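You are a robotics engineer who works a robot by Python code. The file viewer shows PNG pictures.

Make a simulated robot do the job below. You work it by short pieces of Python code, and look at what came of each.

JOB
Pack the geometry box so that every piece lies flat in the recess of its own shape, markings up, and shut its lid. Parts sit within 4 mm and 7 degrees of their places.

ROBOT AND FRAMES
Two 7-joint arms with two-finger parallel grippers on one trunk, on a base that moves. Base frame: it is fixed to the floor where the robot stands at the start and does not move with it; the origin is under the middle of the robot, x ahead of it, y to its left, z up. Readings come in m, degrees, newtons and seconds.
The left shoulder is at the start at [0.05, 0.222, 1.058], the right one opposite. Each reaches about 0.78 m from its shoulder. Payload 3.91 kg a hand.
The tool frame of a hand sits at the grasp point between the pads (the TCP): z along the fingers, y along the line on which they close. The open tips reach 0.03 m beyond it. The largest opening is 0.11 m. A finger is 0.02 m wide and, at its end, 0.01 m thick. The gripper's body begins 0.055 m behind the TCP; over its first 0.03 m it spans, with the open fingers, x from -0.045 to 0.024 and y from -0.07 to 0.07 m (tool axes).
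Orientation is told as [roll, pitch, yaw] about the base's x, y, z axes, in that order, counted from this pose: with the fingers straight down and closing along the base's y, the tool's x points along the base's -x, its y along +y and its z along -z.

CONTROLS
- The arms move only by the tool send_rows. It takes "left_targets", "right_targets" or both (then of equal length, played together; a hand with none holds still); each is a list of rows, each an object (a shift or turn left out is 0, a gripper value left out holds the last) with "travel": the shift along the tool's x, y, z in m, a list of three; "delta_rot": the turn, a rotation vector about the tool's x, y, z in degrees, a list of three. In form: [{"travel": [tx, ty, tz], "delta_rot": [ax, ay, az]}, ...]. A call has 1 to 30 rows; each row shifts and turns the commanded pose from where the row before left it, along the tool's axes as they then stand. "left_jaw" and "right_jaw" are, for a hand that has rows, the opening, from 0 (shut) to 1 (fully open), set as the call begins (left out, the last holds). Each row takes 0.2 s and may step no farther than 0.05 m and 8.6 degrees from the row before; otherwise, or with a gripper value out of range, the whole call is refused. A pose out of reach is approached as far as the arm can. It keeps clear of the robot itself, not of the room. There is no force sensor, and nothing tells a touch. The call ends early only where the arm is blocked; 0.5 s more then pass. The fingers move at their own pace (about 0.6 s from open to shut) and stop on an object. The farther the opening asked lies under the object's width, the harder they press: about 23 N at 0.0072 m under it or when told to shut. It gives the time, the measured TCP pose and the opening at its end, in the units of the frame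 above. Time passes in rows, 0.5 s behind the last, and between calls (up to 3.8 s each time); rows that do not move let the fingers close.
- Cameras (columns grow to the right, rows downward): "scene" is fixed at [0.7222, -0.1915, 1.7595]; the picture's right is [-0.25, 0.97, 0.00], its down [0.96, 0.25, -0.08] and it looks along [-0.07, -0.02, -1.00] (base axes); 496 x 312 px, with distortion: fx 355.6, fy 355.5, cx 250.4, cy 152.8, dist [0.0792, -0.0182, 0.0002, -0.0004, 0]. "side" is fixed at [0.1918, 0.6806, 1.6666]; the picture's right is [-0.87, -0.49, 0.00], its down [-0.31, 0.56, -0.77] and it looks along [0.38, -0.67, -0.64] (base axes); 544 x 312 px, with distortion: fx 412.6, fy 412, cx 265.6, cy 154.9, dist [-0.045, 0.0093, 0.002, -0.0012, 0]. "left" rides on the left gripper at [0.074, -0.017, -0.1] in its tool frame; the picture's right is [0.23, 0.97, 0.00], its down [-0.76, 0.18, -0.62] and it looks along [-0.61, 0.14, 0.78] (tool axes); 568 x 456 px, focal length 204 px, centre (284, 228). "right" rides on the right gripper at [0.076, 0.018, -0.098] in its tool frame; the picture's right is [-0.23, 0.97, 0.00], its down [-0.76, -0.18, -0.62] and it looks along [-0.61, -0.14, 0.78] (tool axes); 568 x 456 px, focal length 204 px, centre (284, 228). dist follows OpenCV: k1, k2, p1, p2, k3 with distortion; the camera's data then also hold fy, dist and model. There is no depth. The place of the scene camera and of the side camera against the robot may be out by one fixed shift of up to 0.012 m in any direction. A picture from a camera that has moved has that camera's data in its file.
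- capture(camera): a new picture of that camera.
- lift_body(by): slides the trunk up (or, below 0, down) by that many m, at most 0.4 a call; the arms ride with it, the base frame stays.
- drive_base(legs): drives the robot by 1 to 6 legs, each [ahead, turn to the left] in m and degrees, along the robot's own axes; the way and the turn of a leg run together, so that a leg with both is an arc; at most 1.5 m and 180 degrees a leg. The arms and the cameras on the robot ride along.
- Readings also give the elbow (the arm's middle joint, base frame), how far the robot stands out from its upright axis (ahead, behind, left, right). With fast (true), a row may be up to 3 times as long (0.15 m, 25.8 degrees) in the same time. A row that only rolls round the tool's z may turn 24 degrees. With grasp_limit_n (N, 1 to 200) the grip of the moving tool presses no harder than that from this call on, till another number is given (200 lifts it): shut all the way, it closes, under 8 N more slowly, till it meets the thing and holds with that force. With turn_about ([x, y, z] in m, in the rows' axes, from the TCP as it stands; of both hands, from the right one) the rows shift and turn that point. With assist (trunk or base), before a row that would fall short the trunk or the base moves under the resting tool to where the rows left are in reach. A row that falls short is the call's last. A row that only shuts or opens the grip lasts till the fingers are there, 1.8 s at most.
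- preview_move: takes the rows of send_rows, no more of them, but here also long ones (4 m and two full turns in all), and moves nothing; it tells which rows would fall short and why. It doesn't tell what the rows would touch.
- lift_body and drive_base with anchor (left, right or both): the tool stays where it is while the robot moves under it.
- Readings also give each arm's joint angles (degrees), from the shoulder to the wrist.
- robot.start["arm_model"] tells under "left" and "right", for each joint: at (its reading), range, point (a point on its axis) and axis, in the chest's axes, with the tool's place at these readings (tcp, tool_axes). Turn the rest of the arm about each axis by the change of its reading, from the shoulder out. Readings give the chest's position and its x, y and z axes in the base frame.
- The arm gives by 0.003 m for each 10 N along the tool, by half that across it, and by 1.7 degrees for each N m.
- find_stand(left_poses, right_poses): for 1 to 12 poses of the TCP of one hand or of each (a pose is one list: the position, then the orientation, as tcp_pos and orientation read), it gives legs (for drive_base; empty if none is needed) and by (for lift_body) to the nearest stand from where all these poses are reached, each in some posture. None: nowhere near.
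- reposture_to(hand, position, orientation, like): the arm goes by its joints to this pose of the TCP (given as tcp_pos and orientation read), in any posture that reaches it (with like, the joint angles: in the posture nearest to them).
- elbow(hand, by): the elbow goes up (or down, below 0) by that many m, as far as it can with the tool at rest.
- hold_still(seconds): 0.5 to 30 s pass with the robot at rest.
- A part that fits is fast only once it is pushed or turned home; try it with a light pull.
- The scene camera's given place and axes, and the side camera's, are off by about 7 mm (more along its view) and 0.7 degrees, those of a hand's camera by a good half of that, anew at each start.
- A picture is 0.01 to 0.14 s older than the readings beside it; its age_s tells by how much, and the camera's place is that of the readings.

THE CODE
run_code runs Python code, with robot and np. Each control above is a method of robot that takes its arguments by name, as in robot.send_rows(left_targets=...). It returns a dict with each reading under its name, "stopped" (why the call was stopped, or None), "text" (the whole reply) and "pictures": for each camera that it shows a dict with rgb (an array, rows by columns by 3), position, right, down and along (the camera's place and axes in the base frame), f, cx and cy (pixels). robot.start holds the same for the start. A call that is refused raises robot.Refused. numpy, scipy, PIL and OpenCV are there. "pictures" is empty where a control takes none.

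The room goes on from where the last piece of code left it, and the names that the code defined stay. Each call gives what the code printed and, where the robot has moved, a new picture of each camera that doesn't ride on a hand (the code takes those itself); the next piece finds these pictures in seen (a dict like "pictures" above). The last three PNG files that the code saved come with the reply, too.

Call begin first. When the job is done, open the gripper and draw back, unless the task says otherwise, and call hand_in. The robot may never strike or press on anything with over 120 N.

Request:
begin()

```text
The code runs in /workdir/runs/start0.
clock: 0.0
left_tcp_pos: [0.3845, 0.1254, 0.9942]
left_orientation: [0.0, 0.0, 0.0]
left_grip_width: 0.1104
left_joint angles: [98.4, 37.1, -75.3, 109.7, 103.5, -106.1, 75.4]
left_elbow: [0.2959, 0.3858, 1.1009]
right_tcp_pos: [0.3611, -0.2409, 0.9578]
right_orientation: [0.0, 0.0, -0.1]
right_grip_width: 0.1102
right_joint angles: [-28.8, 132.4, 34.2, 120.7, -58.7, 70.6, -131.8]
right_elbow: [0.1633, -0.4318, 1.2324]
trunk travel left (down, up): [-0.3, 0.182]
robot x, y, heading: [0.0043, -0.0015, 0.1]
stands out: [0.429, 0.293, 0.451, 0.508]
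chest position: [0.0013, -0.0008, 1.0591]
chest axes: [[1.0, 0.0, 0.0], [0.0, 1.0, 0.0], [0.0, 0.0, 1.0]]
at 0 s; pictures: scene, side
```

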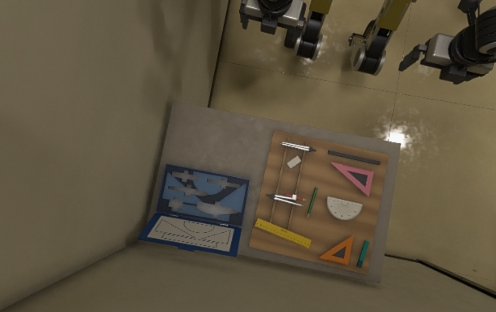

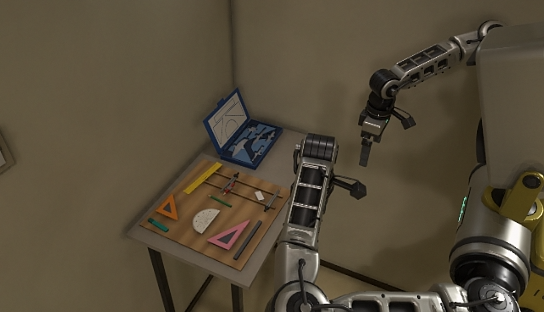

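```python
import numpy as np, cv2, json
from PIL import Image
print({k:v for k,v in robot.start.items() if k not in('pictures','text')})
for k,p in robot.start['pictures'].items():
    print(k,{a:b for a,b in p.items() if a!='rgb'})
p=robot.start['pictures']
Image.fromarray(p['scene']['rgb']).crop((130,90,410,300)).resize((1400,1050),Image.BICUBIC).save('a.png')
Image.fromarray(p['side']['rgb']).crop((110,70,330,300)).resize((1100,1150),Image.BICUBIC).save('b.png')
```

```text
{'stopped': None, 'clock': 0.0, 'left_tcp_pos': [0.3845, 0.1254, 0.9942], 'left_orientation': [0.0, 0.0, 0.0], 'left_grip_width': 0.1104, 'left_joint angles': [98.4, 37.1, -75.3, 109.7, 103.5, -106.1, 75.4], 'left_elbow': [0.2959, 0.3858, 1.1009], 'right_tcp_pos': [0.3611, -0.2409, 0.9578], 'right_orientation': [0.0, 0.0, -0.1], 'right_grip_width': 0.1102, 'right_joint angles': [-28.8, 132.4, 34.2, 120.7, -58.7, 70.6, -131.8], 'right_elbow': [0.1633, -0.4318, 1.2324], 'trunk travel left (down, up)': [-0.3, 0.182], 'robot x, y, heading': [0.0043, -0.0015, 0.1], 'stands out': [0.429, 0.293, 0.451, 0.508], 'chest position': [0.0013, -0.0008, 1.0591], 'chest axes': [[1.0, 0.0, 0.0], [0.0, 1.0, 0.0], [0.0, 0.0, 1.0]], 'arm_model': {'left': {'at': [98.43, 37.07, -75.28, 109.68, 103.49, -106.09, 75.43], 'range': [[-66.0, 170.0], [-23.0, 147.0], [-147.0, 147.0], [2.0, 144.0], [-164.0, 164.0], [-115.0, 115.0], [-172.0, 172.0]], 'point': [[0.05, 0.1578, 0.0], [0.05, 0.2222, 0.0], [0.1205, 0.2761, 0.0104], [0.2957, 0.3862, 0.0415], [0.3365, 0.3066, 0.0716], [0.3839, 0.1246, 0.126], [0.3839, 0.1245, 0.071]], 'axis': [[0.0, -1.0, 0.0], [-0.1466, 0.0, 0.9892], [-0.7893, -0.6027, -0.1169], [0.2932, -0.2027, -0.9343], [-0.2421, 0.9297, -0.2777], [-0.9678, -0.2518, 0.0006], [0.0004, 0.0007, 1.0]], 'slides': [False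, False, False, False, False, False, False], 'tcp': [0.3838, 0.1244, -0.064], 'tool_axes': [[-1.0, -0.0003, 0.0004], [-0.0003, 1.0, -0.0007], [-0.0004, -0.0007, -1.0]]}, 'right': {'at': [-28.8, 132.43, 34.23, 120.65, -58.66, 70.63, -131.81], 'range': [[-66.0, 170.0], [-23.0, 147.0], [-147.0, 147.0], [2.0, 144.0], [-164.0, 164.0], [-115.0, 115.0], [-172.0, 172.0]], 'point': [[0.05, -0.1578, 0.0], [0.05, -0.2222, 0.0], [0.079, -0.2881, 0.0528], [0.1652, -0.4343, 0.1752], [0.2383, -0.3784, 0.1546], [0.3616, -0.2408, 0.0897], [0.3616, -0.2407, 0.0347]], 'axis': [[0.0, -1.0, 0.0], [-0.8763, 0.0, 0.4818], [0.325, -0.7382, 0.5912], [-0.1989, 0.5578, 0.8058], [0.6297, 0.7028, -0.331], [-0.7449, 0.6672, -0.0003], [0.0006, 0.0003, -1.0]], 'slides': [False, False, False, False, False, False, False], 'tcp': [0.3617, -0.2407, -0.1003], 'tool_axes': [[-1.0, 0.0007, -0.0006], [0.0007, 1.0, 0.0003], [0.0006, 0.0003, -1.0]]}}}
scene {'position': array([ 0.7222, -0.1915,  1.7595]), 'right': array([-0.2543,  0.9671,  0.    ]), 'down': array([ 0.9643,  0.2536, -0.0764]), 'along': array([-0.0739, -0.0194, -0.9971]), 'f': 355.6, 'cx': 250.4, 'cy': 152.8, 'fy': 355.5, 'dist': array([ 0.0792, -0.0182,  0.0002, -0.0004,  0.    ]), 'model': 'radial', 'age_s': 0.087}
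right {'position': array([ 0.286 , -0.2219,  1.0567]), 'right': array([2.277e-01, 9.737e-01, 1.000e-04]), 'down': array([ 0.7609, -0.178 ,  0.6239]), 'along': array([ 0.6076, -0.142 , -0.7815]), 'f': 204.5, 'cx': 284.0, 'cy': 228.0, 'age_s': 0.028}
left {'position': array([0.3092, 0.1064, 1.0931]), 'right': array([-2.280e-01,  9.737e-01,  7.000e-04]), 'down': array([0.7622, 0.178 , 0.6224]), 'along': array([ 0.6059,  0.1424, -0.7828]), 'f': 204.5, 'cx': 284.0, 'cy': 228.0, 'age_s': 0.048}
side {'position': array([0.1918, 0.6806, 1.6666]), 'right': array([-0.8713, -0.4908,  0.    ]), 'down': array([-0.3138,  0.557 , -0.7689]), 'along': array([ 0.3774, -0.6699, -0.6393]), 'f': 412.6, 'cx': 265.6, 'cy': 154.9, 'fy': 412.0, 'dist': array([-0.045 ,  0.0093,  0.002 , -0.0012,  0.    ]), 'model': 'radial', 'age_s': 0.098}
at 0 s; pictures: a.png, b.png
```

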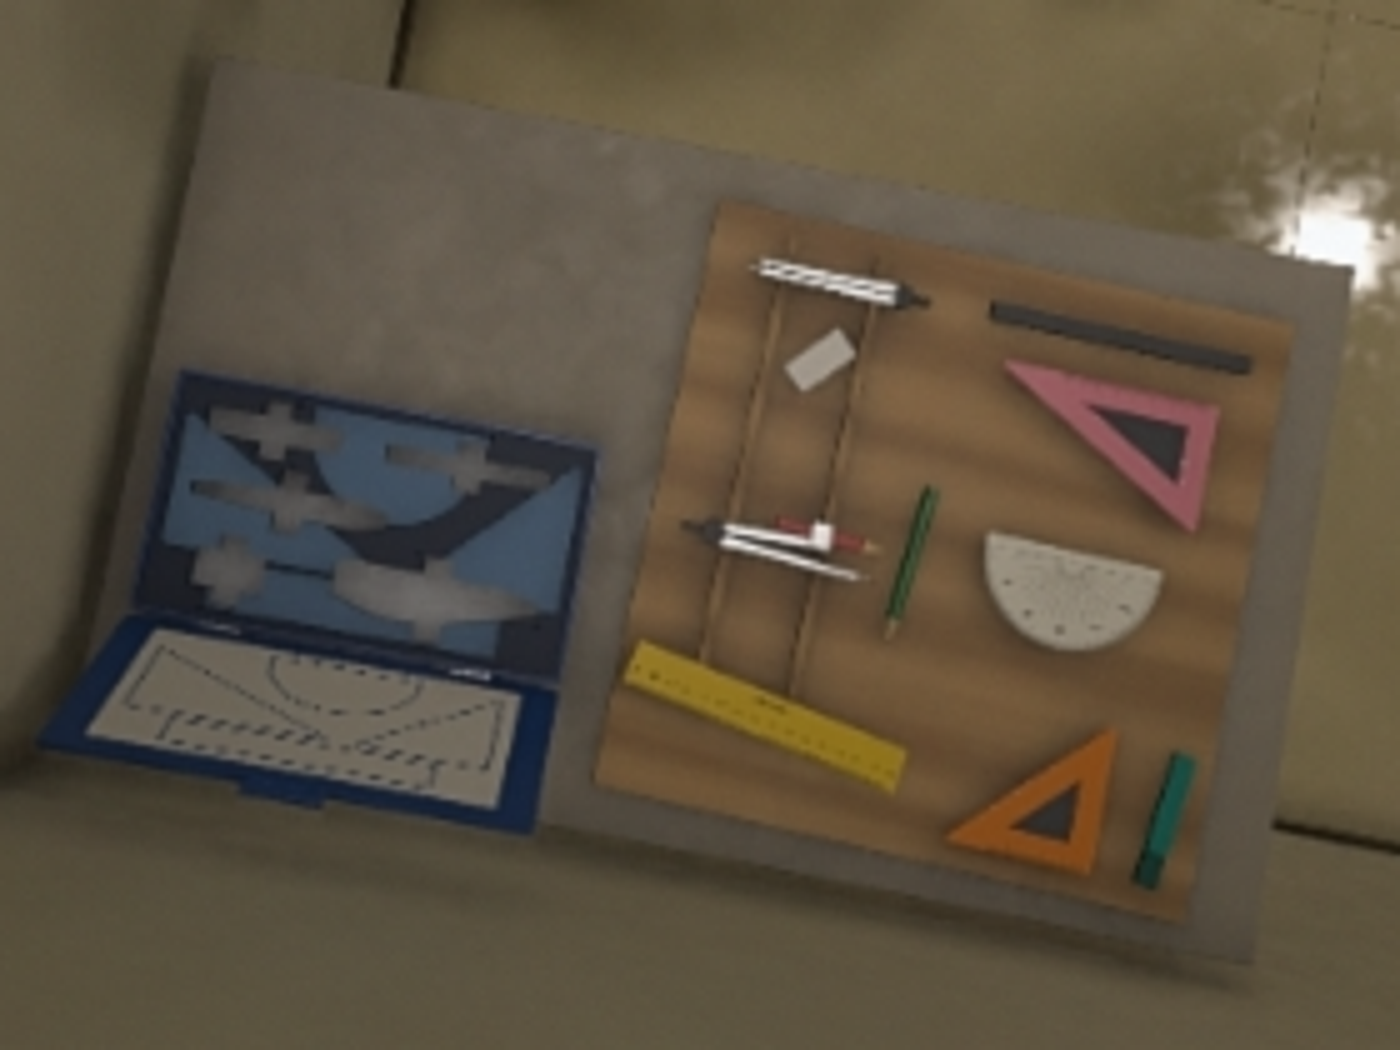

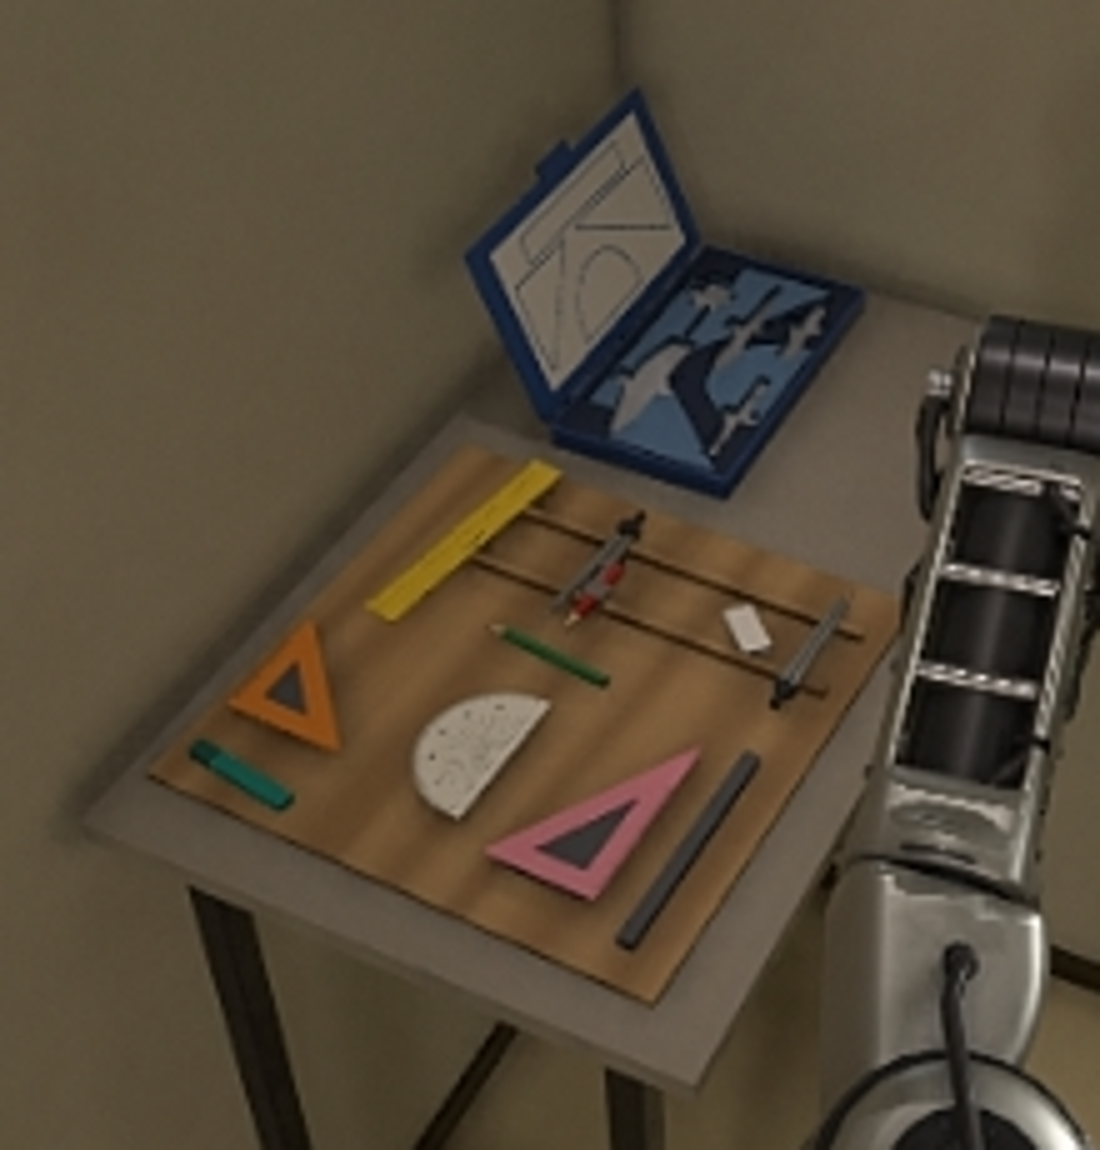

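```python
from scipy.spatial.transform import Rotation as Rot
def ray(p,u,v):
    fx=p['f']; fy=p.get('fy',fx)
    if 'dist' in p and p['dist'] is not None:
        K=np.array([[fx,0,p['cx']],[0,fy,p['cy']],[0,0,1.]])
        x,y=cv2.undistortPoints(np.array([[[u,v]]],float),K,np.array(p['dist'],float))[0,0]
    else:
        x=(u-p['cx'])/fx;y=(v-p['cy'])/fy
    d=x*np.array(p['right'])+y*np.array(p['down'])+np.array(p['along'])
    return np.array(p['position']),d/np.linalg.norm(d)
def onz(p,u,v,z):
    o,d=ray(p,u,v); return o+d*(z-o[2])/d[2]
def proj(p,X):
    X=np.atleast_2d(X)-np.array(p['position'])
    x=X@p['right'];y=X@p['down'];z=X@p['along']
    x=x/z;y=y/z
    if 'dist' in p and p['dist'] is not None:
        k1,k2,p1,p2,k3=p['dist'];r2=x*x+y*y;s=1+k1*r2+k2*r2*r2+k3*r2**3
        x,y=x*s+2*p1*x*y+p2*(r2+2*x*x),y*s+p1*(r2+2*y*y)+2*p2*x*y
    return np.stack([p['f']*x+p['cx'],p.get('fy',p['f'])*y+p['cy']],-1)
def tri(obs):
    A=np.zeros((3,3));b=np.zeros(3);L=[]
    for p,u,v in obs:
        o,d=ray(p,u,v);M=np.eye(3)-np.outer(d,d);A+=M;b+=M@o;L.append((o,M))
    X=np.linalg.solve(A,b)
    return X,[round(float(np.linalg.norm(M@(X-o))),4) for o,M in L]
P0=robot.start['pictures']
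sc=lambda x,y:(P0['scene'],130+x/5-0.4,90+y/5-0.4)
sd=lambda x,y:(P0['side'],110+x/5-0.4,70+y/5-0.4)
for n,a,b in [('table corner near left',(1352,268),(697,1085)),('table far left',(1252,962),(82,822)),('board nl',(1294,322),(655,1003)),('board far l',(1187,920),(147,775)),('board far r',(595,780),(463,445)),('pink tip',(1005,360),(700,746)),('pink 90',(1218,408),(592,900)),('orange',(947,838),(315,620)),('box nl',(598,450),(728,480)),('box nr',(182,370),(866,287)),('lid l',(533,832),(466,258)),('lid r',(38,746),(638,88))]:
    print(n,*tri([sc(*a),sd(*b)]))
for k in('left','right'):
    Image.fromarray(P0[k]['rgb']).resize((1136,912),Image.BICUBIC).save(k+'.png')
```

```text
table corner near left [0.51439325 0.19088001 0.74793818] [0.001, 0.001]
table far left [0.90049453 0.22027946 0.75262891] [0.0028, 0.0028]
board nl [0.55452728 0.1643147  0.75639919] [0.0019, 0.0019]
board far l [0.8873065  0.17951579 0.75932005] [0.0027, 0.0027]
board far r [ 0.90082915 -0.14813403  0.76006502] [0.0046, 0.0046]
pink tip [0.61810271 0.012068   0.76995395] [0.0025, 0.0025]
pink 90 [0.61364413 0.13170802 0.76700115] [0.0024, 0.0024]
orange [0.87673301 0.04154926 0.76994402] [0.0013, 0.0013]
box nl [ 0.72278811 -0.19441286  0.77015634] [0.0011, 0.0011]
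box nr [ 0.73965004 -0.4265621   0.77520009] [0.0028, 0.0028]
lid l [ 0.90590507 -0.17711505  0.89595215] [0.0025, 0.0025]
lid r [ 0.92500106 -0.41397218  0.89621935] [0.002, 0.002]
at 0 s; pictures: left.png, right.png
```

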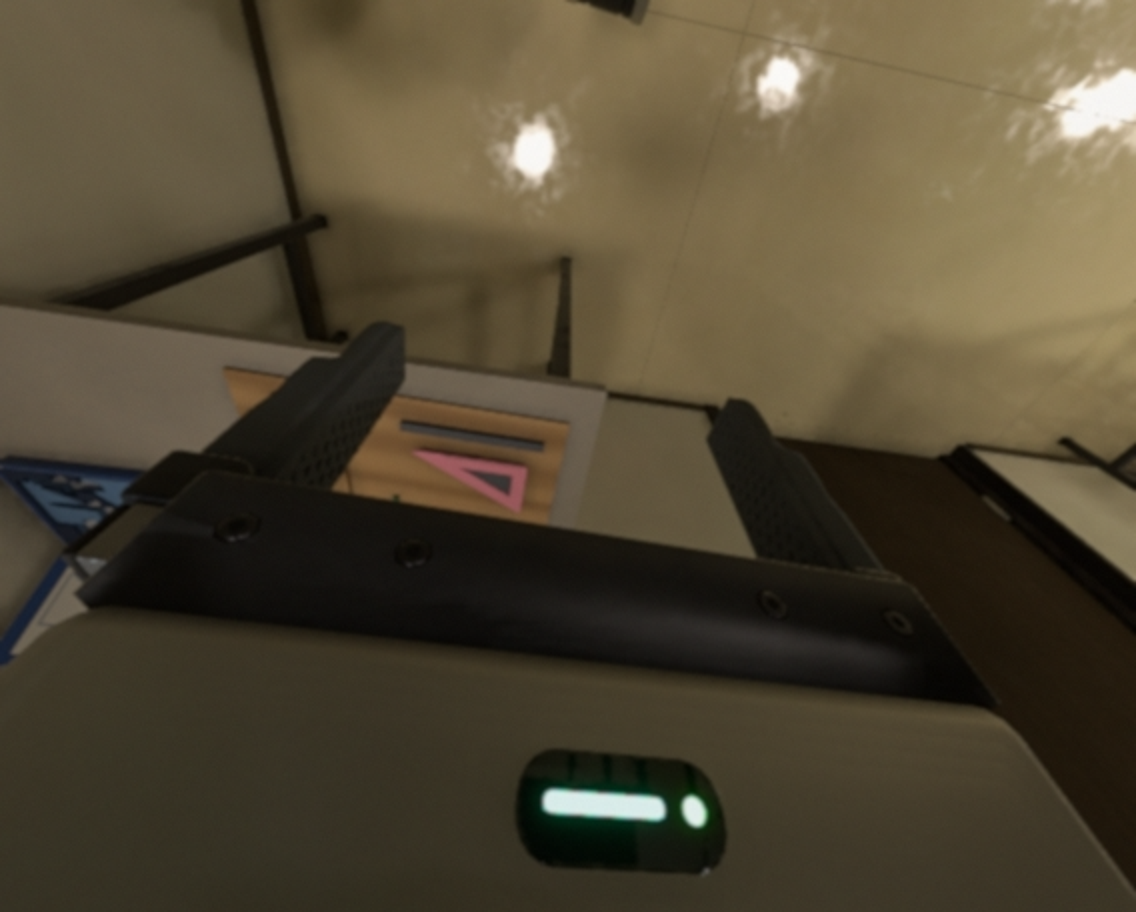

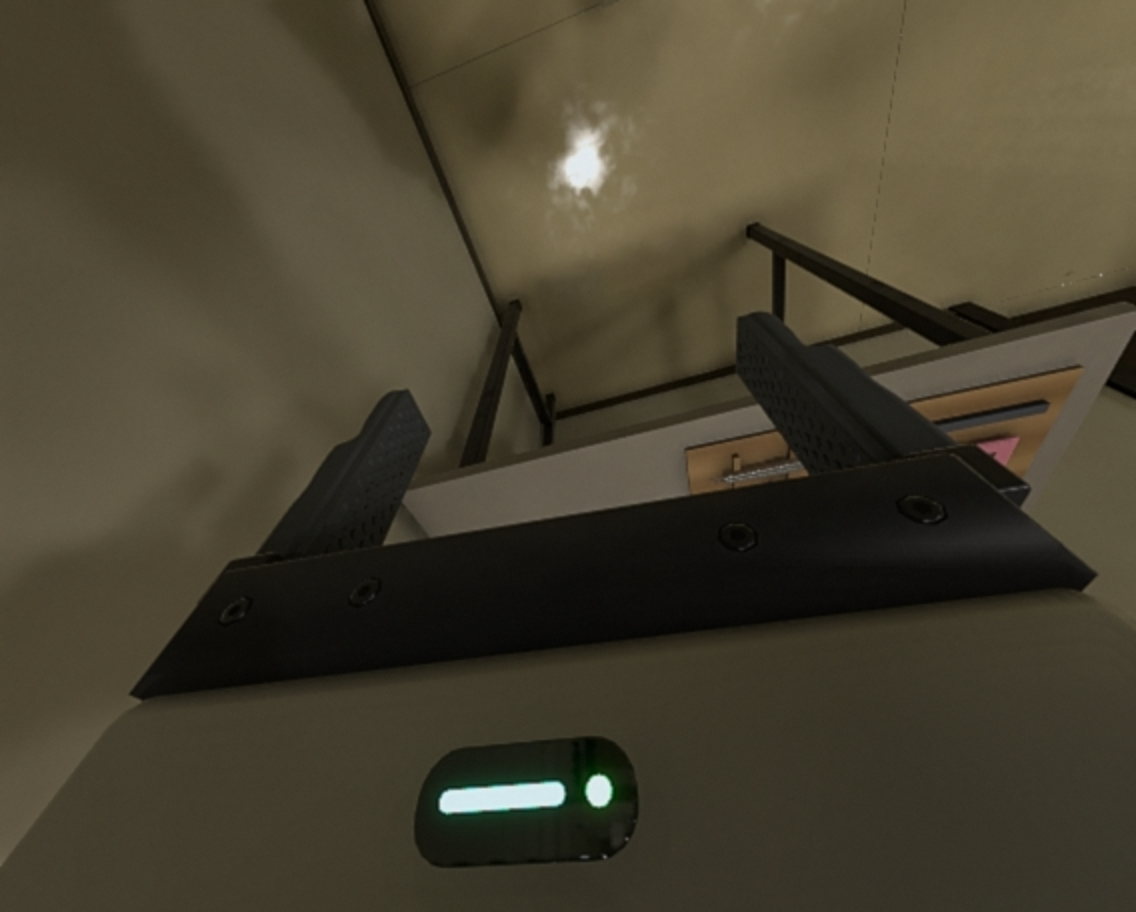

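```python
s=P0['scene']
for n,uv,z in [('wall/floor',(211,100),0),('wall/floor',(228,0),0),('far wall floor',(390,255),0),('far wall floor',(420,260),0),('far wall floor',(495,293),0),('table nr',(173,102),.75),('table nl',(400,143.5),.75),('table fl',(380,282),.75),('wheel1',(307,58),0.05),('wheel2',(365,73),0.05)]:
    print(n,onz(s,*uv,z).round(3))
Image.fromarray(P0['scene']['rgb']).resize((1488,936),Image.BICUBIC).save('a.png')
Image.fromarray(P0['side']['rgb']).resize((1632,936),Image.BICUBIC).save('b.png')
print(robot.find_stand(left_poses=[[0.62,0.12,0.80,0,0,0],[0.88,0.1,0.80,0,0,0],[0.86,-0.4,0.80,0,0,0],[0.74,-0.4,0.80,0,0,0]]))
print(robot.find_stand(right_poses=[[0.62,0.12,0.80,0,0,0],[0.88,0.1,0.80,0,0,0],[0.86,-0.4,0.80,0,0,0],[0.74,-0.4,0.80,0,0,0]]))
```

```text
wall/floor [ 0.385 -0.484  0.   ]
wall/floor [-0.13  -0.532  0.   ]
far wall floor [0.896 0.544 0.   ]
far wall floor [0.881 0.683 0.   ]
far wall floor [0.934 1.038 0.   ]
table nr [ 0.563 -0.463  0.75 ]
table nl [0.515 0.19  0.75 ]
table fl [0.899 0.22  0.75 ]
wheel1 [ 0.076 -0.075  0.05 ]
wheel2 [0.079 0.214 0.05 ]
{'stopped': None, 'text': 'legs: [[0.0, -26.6], [0.3354, 0.0], [0.0, -33.4]]\nby: 0.0', 'legs': [[0.0, -26.6], [0.3354, 0.0], [0.0, -33.4]], 'by': 0.0, 'pictures': {}}
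{'stopped': None, 'text': 'legs: [[0.0, -14.0], [0.3092, 0.0], [0.0, 74.0]]\nby: 0.0', 'legs': [[0.0, -14.0], [0.3092, 0.0], [0.0, 74.0]], 'by': 0.0, 'pictures': {}}
at 0 s; pictures: scene, side, a.png, b.png
```

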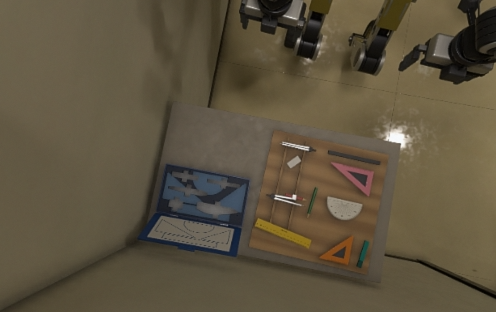

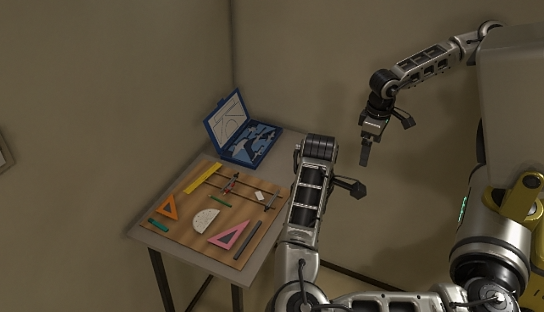

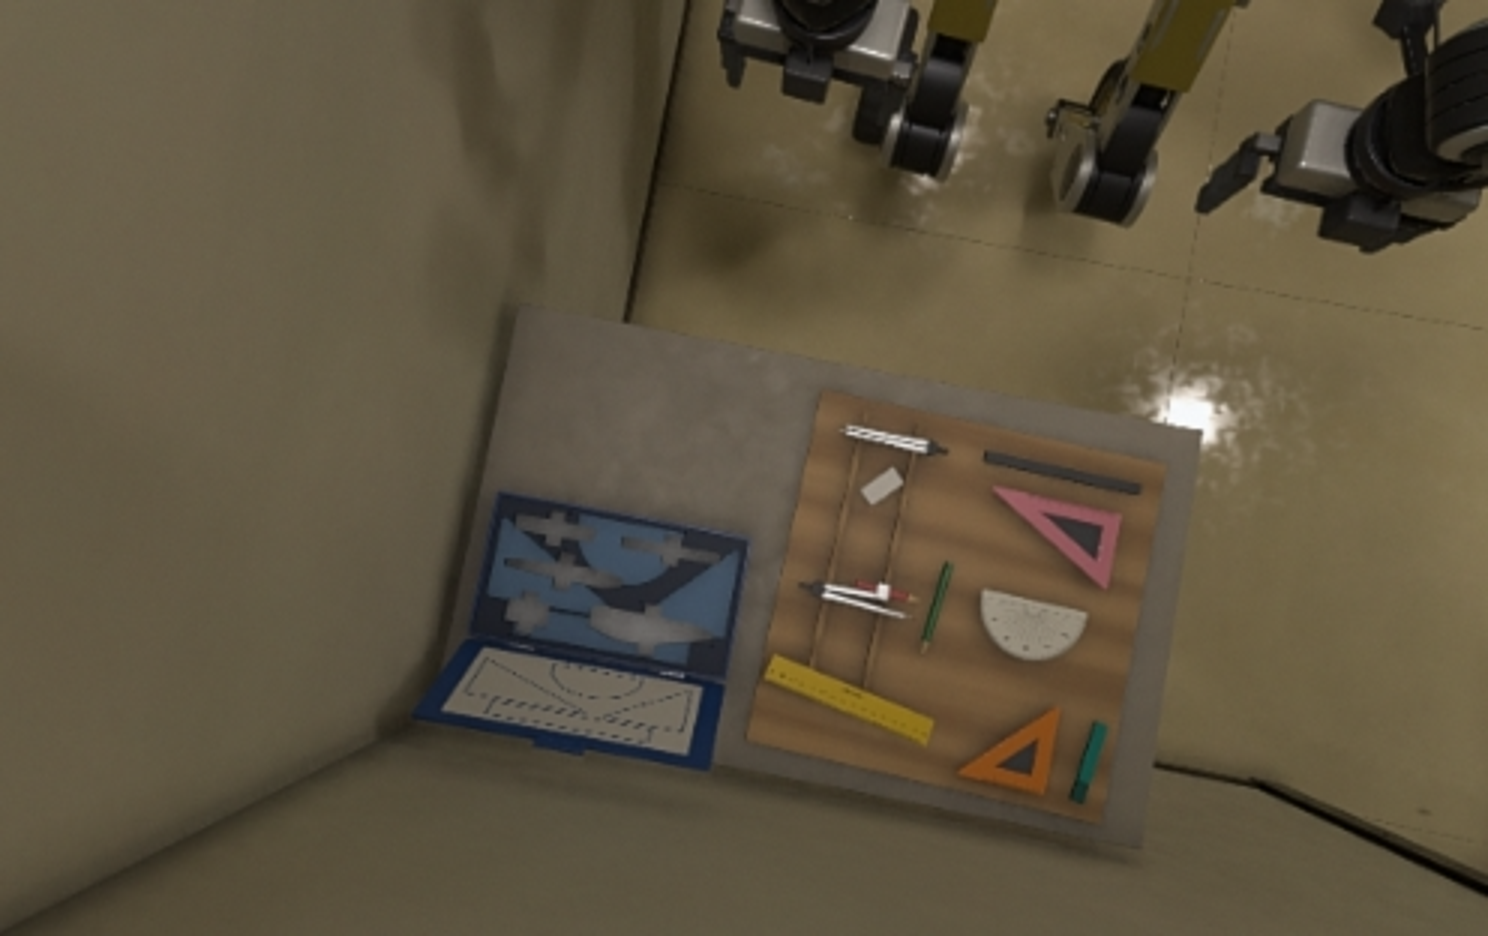

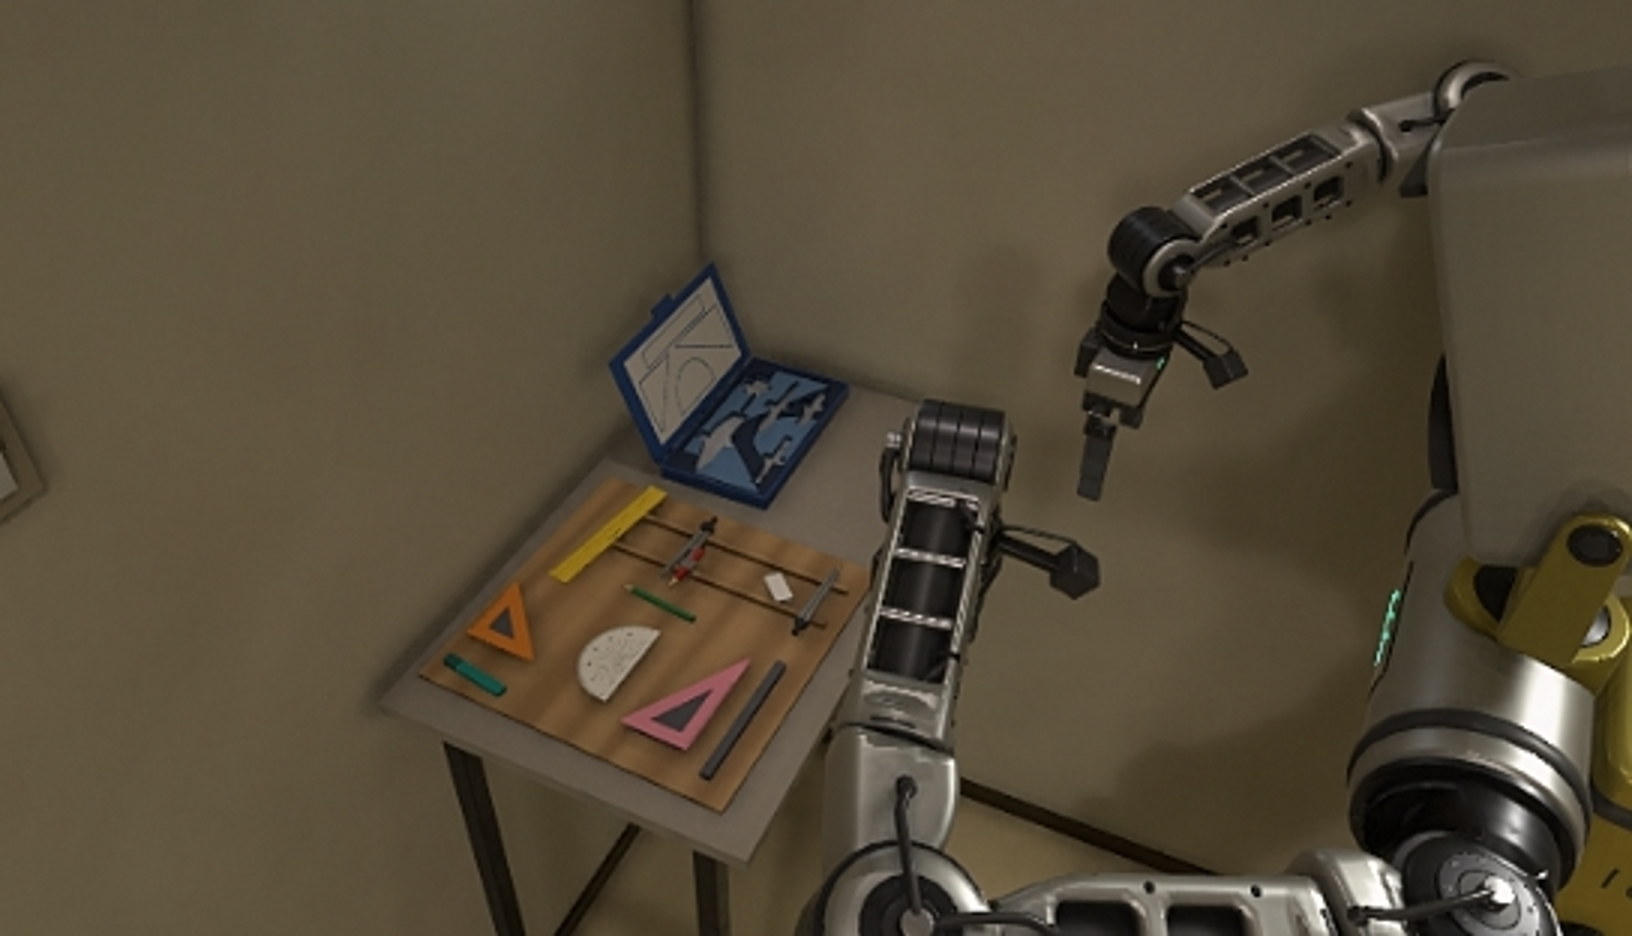

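```python
AM=robot.start['arm_model']
R0=np.diag([-1.,1,-1])
def o2R(o): return Rot.from_euler('xyz',o,degrees=True).as_matrix()@R0
def R2o(R): return Rot.from_matrix(R@R0.T).as_euler('xyz',degrees=True)
def fk(h,q):
    m=AM[h];R=np.eye(3);t=np.zeros(3);pts=[]
    for i in range(7):
        p=np.array(m['point'][i]);a=np.array(m['axis'][i]);a=a/np.linalg.norm(a)
        pts.append(R@p+t)
        Ri=Rot.from_rotvec(a*np.radians(q[i]-m['at'][i])).as_matrix()
        t=R@(p-Ri@p)+t;R=R@Ri
    return R@np.array(m['tcp'])+t,R@np.array(m['tool_axes']).T,np.array(pts)
for h in('left','right'):
    p,R,pts=fk(h,[0,0,0,0,0,0,0]);print(h,p.round(3),R.round(2),pts.round(3))
L=P0['left'];Rr=P0['right']
print('nl leg foot',onz(L,565/2,260/2,0).round(3),onz(Rr,752/2,230/2,0).round(3))
print('nr leg foot',onz(L,322/2,220/2,0).round(3),onz(Rr,515/2,303/2,0).round(3))
print('wall',[onz(L,u/2,v/2,0).round(3) for u,v in[(258,0),(300,215)]],[onz(Rr,u/2,v/2,0).round(3) for u,v in[(380,0),(500,310),(555,412)]])
print('far wall',onz(Rr,560/2,412/2,0).round(3),onz(Rr,735/2,366/2,0).round(3))
print('thing',onz(L,640/2,22/2,0).round(3),tri([(L,640/2,22/2),(s,1125/3,222/3)]))
for z in(0.1,.3,.4,.5): print(z,onz(s,925/3,178/3,z).round(3),onz(s,1105/3,220/3,z).round(3))
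```

```text
left [ 0.05   0.222 -0.776] [[-1.  0. -0.]
 [ 0.  1. -0.]
 [ 0. -0. -1.]] [[ 0.05   0.158  0.   ]
 [ 0.05   0.222  0.   ]
 [ 0.05   0.222 -0.089]
 [ 0.07   0.222 -0.298]
 [ 0.05   0.222 -0.39 ]
 [ 0.05   0.222 -0.586]
 [ 0.05   0.222 -0.641]]
right [ 0.05  -0.222 -0.776] [[-1. -0.  0.]
 [-0.  1. -0.]
 [-0. -0. -1.]] [[ 0.05  -0.158  0.   ]
 [ 0.05  -0.222  0.   ]
 [ 0.05  -0.222 -0.089]
 [ 0.07  -0.222 -0.298]
 [ 0.05  -0.222 -0.39 ]
 [ 0.05  -0.222 -0.586]
 [ 0.05  -0.222 -0.641]]
nl leg foot [0.554 0.157 0.   ] [0.558 0.148 0.   ]
nr leg foot [ 0.599 -0.416  0.   ] [ 0.592 -0.432  0.   ]
wall [array([ 0.257, -0.481,  0.   ]), array([ 0.6  , -0.464,  0.   ])] [array([ 0.039, -0.502,  0.   ]), array([ 0.6  , -0.475,  0.   ]), array([ 0.932, -0.413,  0.   ])]
far wall [ 0.935 -0.399  0.   ] [0.899 0.117 0.   ]
thing [0.125 0.201 0.   ] (array([0.1909566 , 0.1725513 , 0.37203021]), [0.0049, 0.0049])
0.1 [ 0.099 -0.071  0.1  ] [0.095 0.218 0.1  ]
0.3 [ 0.174 -0.086  0.3  ] [0.171 0.168 0.3  ]
0.4 [ 0.212 -0.093  0.4  ] [0.208 0.144 0.4  ]
0.5 [ 0.249 -0.1    0.5  ] [0.246 0.119 0.5  ]
at 0 s; pictures: none, as the robot has not moved
```

```python
ST={}
def upd(r):
    for k,v in r.items():
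        if k not in('pictures','text'): ST[k]=v
    return r
def show():
    print({k:ST.get(k) for k in('stopped','clock','right_tcp_pos','right_orientation','right_grip_width','right_joint angles','right_elbow','robot x, y, heading','chest position')})
r=upd(robot.drive_base(legs=[[0,8],[0.215,0],[0,37]]))
print(r['text'])
```

```text
clock: 4.1
left_tcp_pos: [0.4012, 0.388, 0.9942]
left_orientation: [-0.1, 0.0, 44.6]
left_grip_width: 0.1104
left_joint angles: [98.4, 37.1, -75.2, 109.7, 103.5, -106.1, 75.4]
left_elbow: [0.154, 0.514, 1.101]
right_tcp_pos: [0.6422, 0.1114, 0.9577]
right_orientation: [0.0, -0.1, 44.5]
right_grip_width: 0.1102
right_joint angles: [-28.8, 132.5, 34.3, 120.6, -58.6, 70.6, -131.8]
right_elbow: [0.6374, -0.16, 1.2342]
trunk travel left (down, up): [-0.3, 0.182]
robot x, y, heading: [0.2167, 0.0361, 44.4]
stands out: [0.429, 0.293, 0.45, 0.508]
chest position: [0.2138, 0.0313, 1.0583]
chest axes: [[0.713, 0.7012, 0.0], [-0.7012, 0.713, 0.0002], [0.0002, -0.0001, 1.0]]
at 4 s; pictures: scene, side
```

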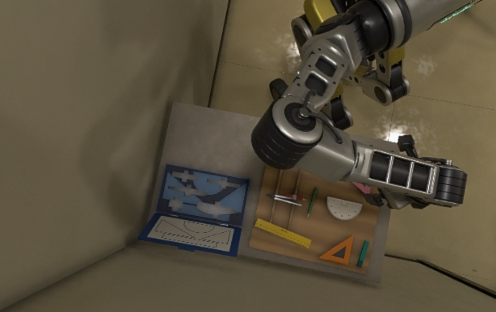

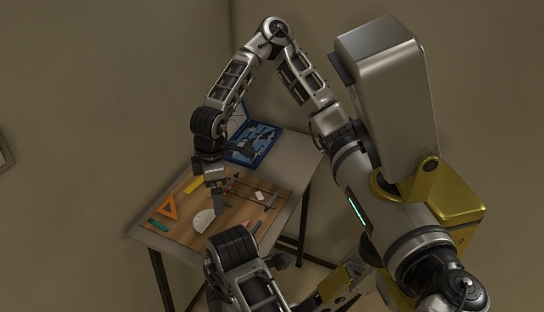

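```python
import pickle
def pose(h='right'):
    return np.array(ST[h+'_tcp_pos'],float),o2R(ST[h+'_orientation'])
def mkrows(p0,Ra,wps,step=0.04,astep=7.0):
    rows=[];p=p0.copy();R=Ra.copy()
    for p1,R1 in wps:
        p1=np.array(p1,float)
        rv=Rot.from_matrix(R.T@R1).as_rotvec()
        ang=np.degrees(np.linalg.norm(rv))
        n=int(max(1,np.ceil(np.linalg.norm(p1-p)/step),np.ceil(ang/astep)))
        dp=(p1-p)/n;dR=Rot.from_rotvec(rv/n).as_matrix()
        for i in range(n):
            rows.append({'travel':[float(x) for x in R.T@dp],'delta_rot':[float(x) for x in np.degrees(rv/n)]})
            R=R@dR
        p=p1
    return rows
CMD={}
def go(p,o,h='right',jaw=None,step=0.04,astep=7.0,check=True,quiet=False,via=(),**kw):
    R1=o2R(o) if np.size(o)==3 else o
    p0,Ra=pose(h)
    wps=[(a,o2R(b) if np.size(b)==3 else b) for a,b in via]+[(p,R1)]
    rows=mkrows(p0,Ra,wps,step,astep)
    for i in range(0,len(rows),30):
        a={h+'_targets':rows[i:i+30]}
        if check:
            pv=robot.preview_move(**a)
            if 'short' in pv['text'] and 'no row' not in pv['text'].lower() and 'none' not in pv['text'].lower():
                print('PREVIEW:',pv['text']);return None
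        if jaw is not None: a[h+'_jaw']=jaw
        r=upd(robot.send_rows(**a,**kw))
        if r['stopped']: print('STOPPED',r['stopped']);break
    if not quiet: print(h,ST[h+'_tcp_pos'],ST[h+'_orientation'],'w',ST[h+'_grip_width'],'q',ST[h+'_joint angles'],'elb',ST[h+'_elbow'])
    return r
SH={}
def cap(name,cam='right',scale=2,save=True):
    r=upd(robot.capture(camera=cam));p=dict(r['pictures'][cam])
    if cam in('left','right'): p['tcp'],p['R']=pose(cam)
    SH[name]=p
    if save: Image.fromarray(p['rgb']).resize((int(p['rgb'].shape[1]*scale),int(p['rgb'].shape[0]*scale)),Image.BICUBIC).save(name+'.png')
    return p
p0,Ra=pose()
print(robot.preview_move(right_targets=mkrows(p0,Ra,[([0.72,0.08,0.90],o2R([0,0,0]))])))
r=robot.capture(camera='right');print(r['text'],r.keys())
```

```text
{'stopped': None, 'text': 'every row is in reach', 'every row is in reach': '', 'pictures': {}}
taken dict_keys(['stopped', 'text', 'taken', 'pictures'])
at 4 s; pictures: scene, side
```

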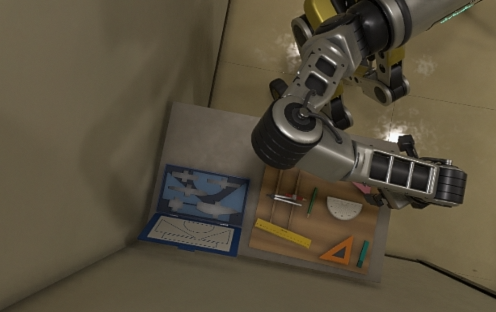

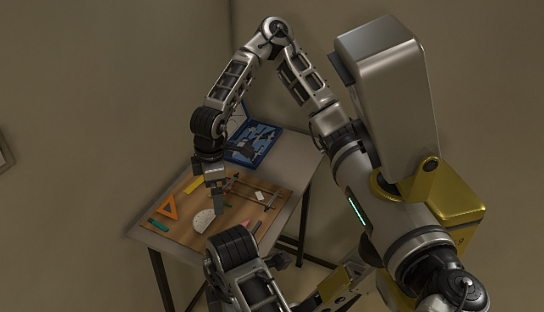

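```python
def go(p,o,h='right',jaw=None,step=0.04,astep=7.0,check=True,quiet=False,via=(),**kw):
    R1=o2R(o) if np.size(o)==3 else o
    p0,Ra=pose(h)
    wps=[(a,o2R(b) if np.size(b)==3 else b) for a,b in via]+[(p,R1)]
    rows=mkrows(p0,Ra,wps,step,astep)
    for i in range(0,len(rows),30):
        a={h+'_targets':rows[i:i+30]}
        if check:
            pv=robot.preview_move(**a)
            if 'every row is in reach' not in pv['text']:
                raise RuntimeError('PREVIEW: '+pv['text'])
        if jaw is not None: a[h+'_jaw']=jaw
        r=upd(robot.send_rows(**a,**kw))
        if r['stopped']: raise RuntimeError('STOPPED '+r['text'])
    if not quiet: print(h,ST[h+'_tcp_pos'],ST[h+'_orientation'],'w',ST[h+'_grip_width'],'q',ST[h+'_joint angles'],'elb',ST[h+'_elbow'])
    return r
go([0.70,0.08,0.88],[0,0,4]);cap('s1')
go([0.80,0.08,0.88],[0,0,4]);cap('s2')
go([0.80,-0.06,0.88],[0,0,4]);cap('s3')
```

```text
right [0.6986, 0.0826, 0.8804] [0.1, 0.0, 3.8] w 0.1102 q [-33.4, 129.9, 19.3, 116.9, -66.8, 58.7, -100.4] elb [0.6515, -0.1648, 1.21]
right [0.8011, 0.0788, 0.879] [-0.2, 0.1, 4.5] w 0.1102 q [-43.6, 129.6, 23.3, 93.3, -60.9, 64.3, -120.7] elb [0.6684, -0.1483, 1.1883]
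right [0.8006, -0.0585, 0.8793] [0.1, 0.2, 3.8] w 0.1102 q [-5.2, 107.1, -7.0, 103.1, -75.6, 74.7, -128.4] elb [0.6255, -0.2784, 1.1411]
at 8 s; pictures: scene, side, s1.png, s2.png, s3.png
```

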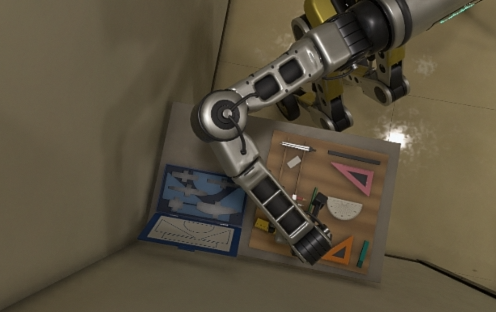

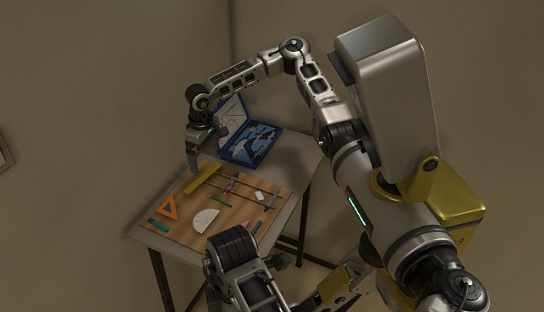

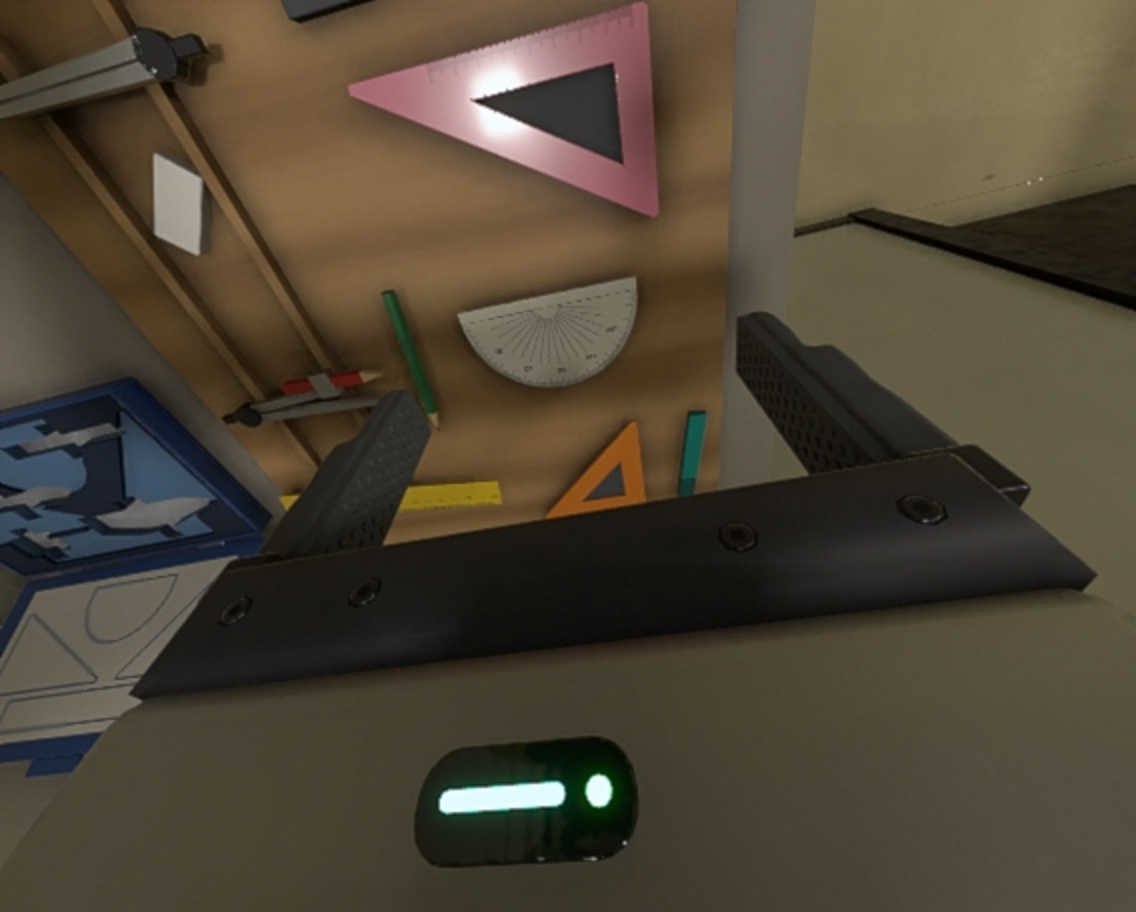

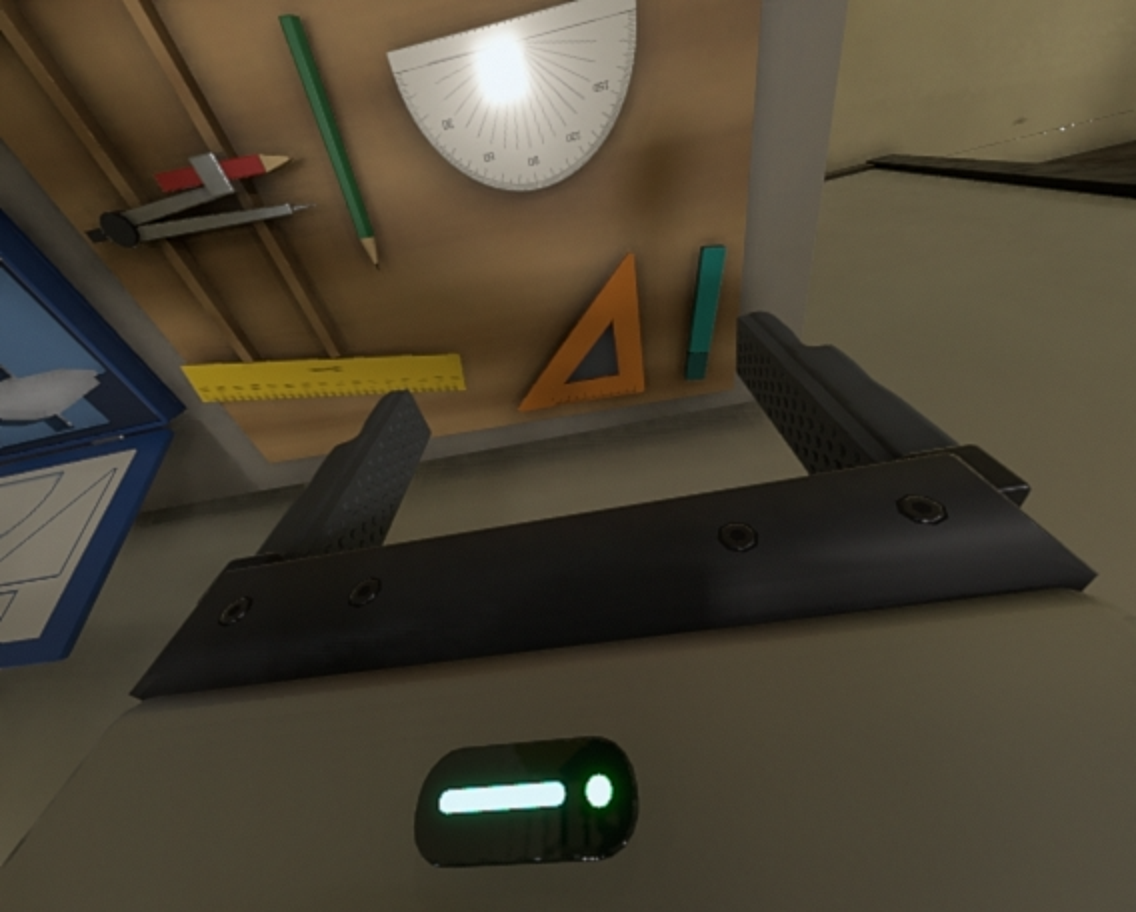

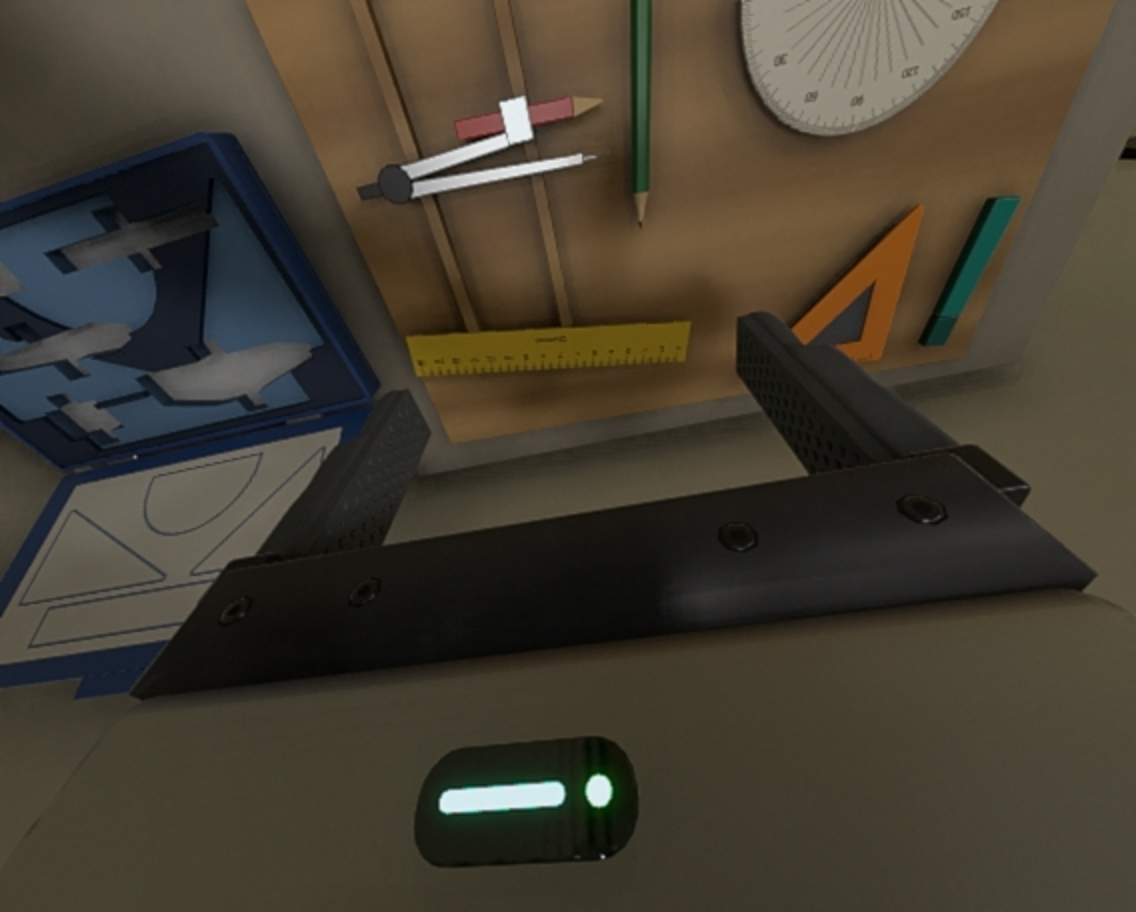

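```python
CMD={'right':pose('right'),'left':pose('left')}
LOG=[]
def go(p,o=None,h='right',jaw=None,step=0.04,astep=7.0,check=True,quiet=False,via=(),pad=0,**kw):
    p0,Ra=CMD[h]
    R1=Ra if o is None else (o2R(o) if np.size(o)==3 else o)
    p=np.array(p,float)
    wps=[(a,o2R(b) if np.size(b)==3 else b) for a,b in via]+[(p,R1)]
    rows=mkrows(p0,Ra,wps,step,astep)+[{'travel':[0,0,0],'delta_rot':[0,0,0]}]*pad
    for i in range(0,len(rows),30):
        a={h+'_targets':rows[i:i+30]}
        if check:
            pv=robot.preview_move(**a)
            if 'every row is in reach' not in pv['text']:
                raise RuntimeError('PREVIEW: '+pv['text'])
        if jaw is not None: a[h+'_jaw']=jaw
        r=upd(robot.send_rows(**a,**kw))
        if r['stopped']:
            CMD[h]=pose(h)
            raise RuntimeError('STOPPED '+r['text'])
        pc,Rc=CMD[h]
        for w in rows[i:i+30]:
            pc=pc+Rc@np.array(w['travel']);Rc=Rc@Rot.from_rotvec(w['delta_rot'],degrees=True).as_matrix()
        CMD[h]=(pc,Rc)
    pm,Rm=pose(h)
    e=(pm-CMD[h][0])*1000;er=Rot.from_matrix(Rm@CMD[h][1].T).as_rotvec(degrees=True)
    LOG.append((h,CMD[h],(pm,Rm),list(ST[h+'_joint angles']),list(ST['chest position'])))
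    if not quiet: print(h[0],ST[h+'_tcp_pos'],ST[h+'_orientation'],'err',e.round(1),er.round(1),'w',ST[h+'_grip_width'],'q',ST[h+'_joint angles'],'elb',ST[h+'_elbow'],'cz',ST['chest position'][2])
    return r
def cap(name,cam='right',scale=2,save=True):
    r=robot.capture(camera=cam);p=dict(r['pictures'][cam])
    if cam in('left','right'):
        p['tcp'],p['R']=pose(cam);p['cmd']=CMD[cam];p['w']=ST[cam+'_grip_width']
    SH[name]=p
    if save: Image.fromarray(p['rgb']).resize((int(p['rgb'].shape[1]*scale),int(p['rgb'].shape[0]*scale)),Image.BICUBIC).save(name+'.png')
    return p
go([0.76,-0.16,0.88],[0,0,-40]);cap('b1')
go([0.76,-0.26,0.88],[0,0,-86]);cap('b2')
```

```text
r [0.7576, -0.1615, 0.8807] [0.5, 0.0, -40.3] err [-2.4 -1.5  0.7] [ 0.4 -0.3 -0.3] w 0.1102 q [21.5, 125.5, -49.3, 112.5, -64.2, 58.5, -101.6] elb [0.5498, -0.3031, 1.2153] cz 1.0592
r [0.7592, -0.2618, 0.8801] [0.2, 0.2, -86.5] err [-0.8 -1.8  0.1] [ 0.2 -0.2 -0.5] w 0.1102 q [23.5, 131.9, -65.5, 104.4, -53.3, 53.3, -79.2] elb [0.5219, -0.3074, 1.2368] cz 1.0592
at 12 s; pictures: scene, side, b1.png, b2.png
```

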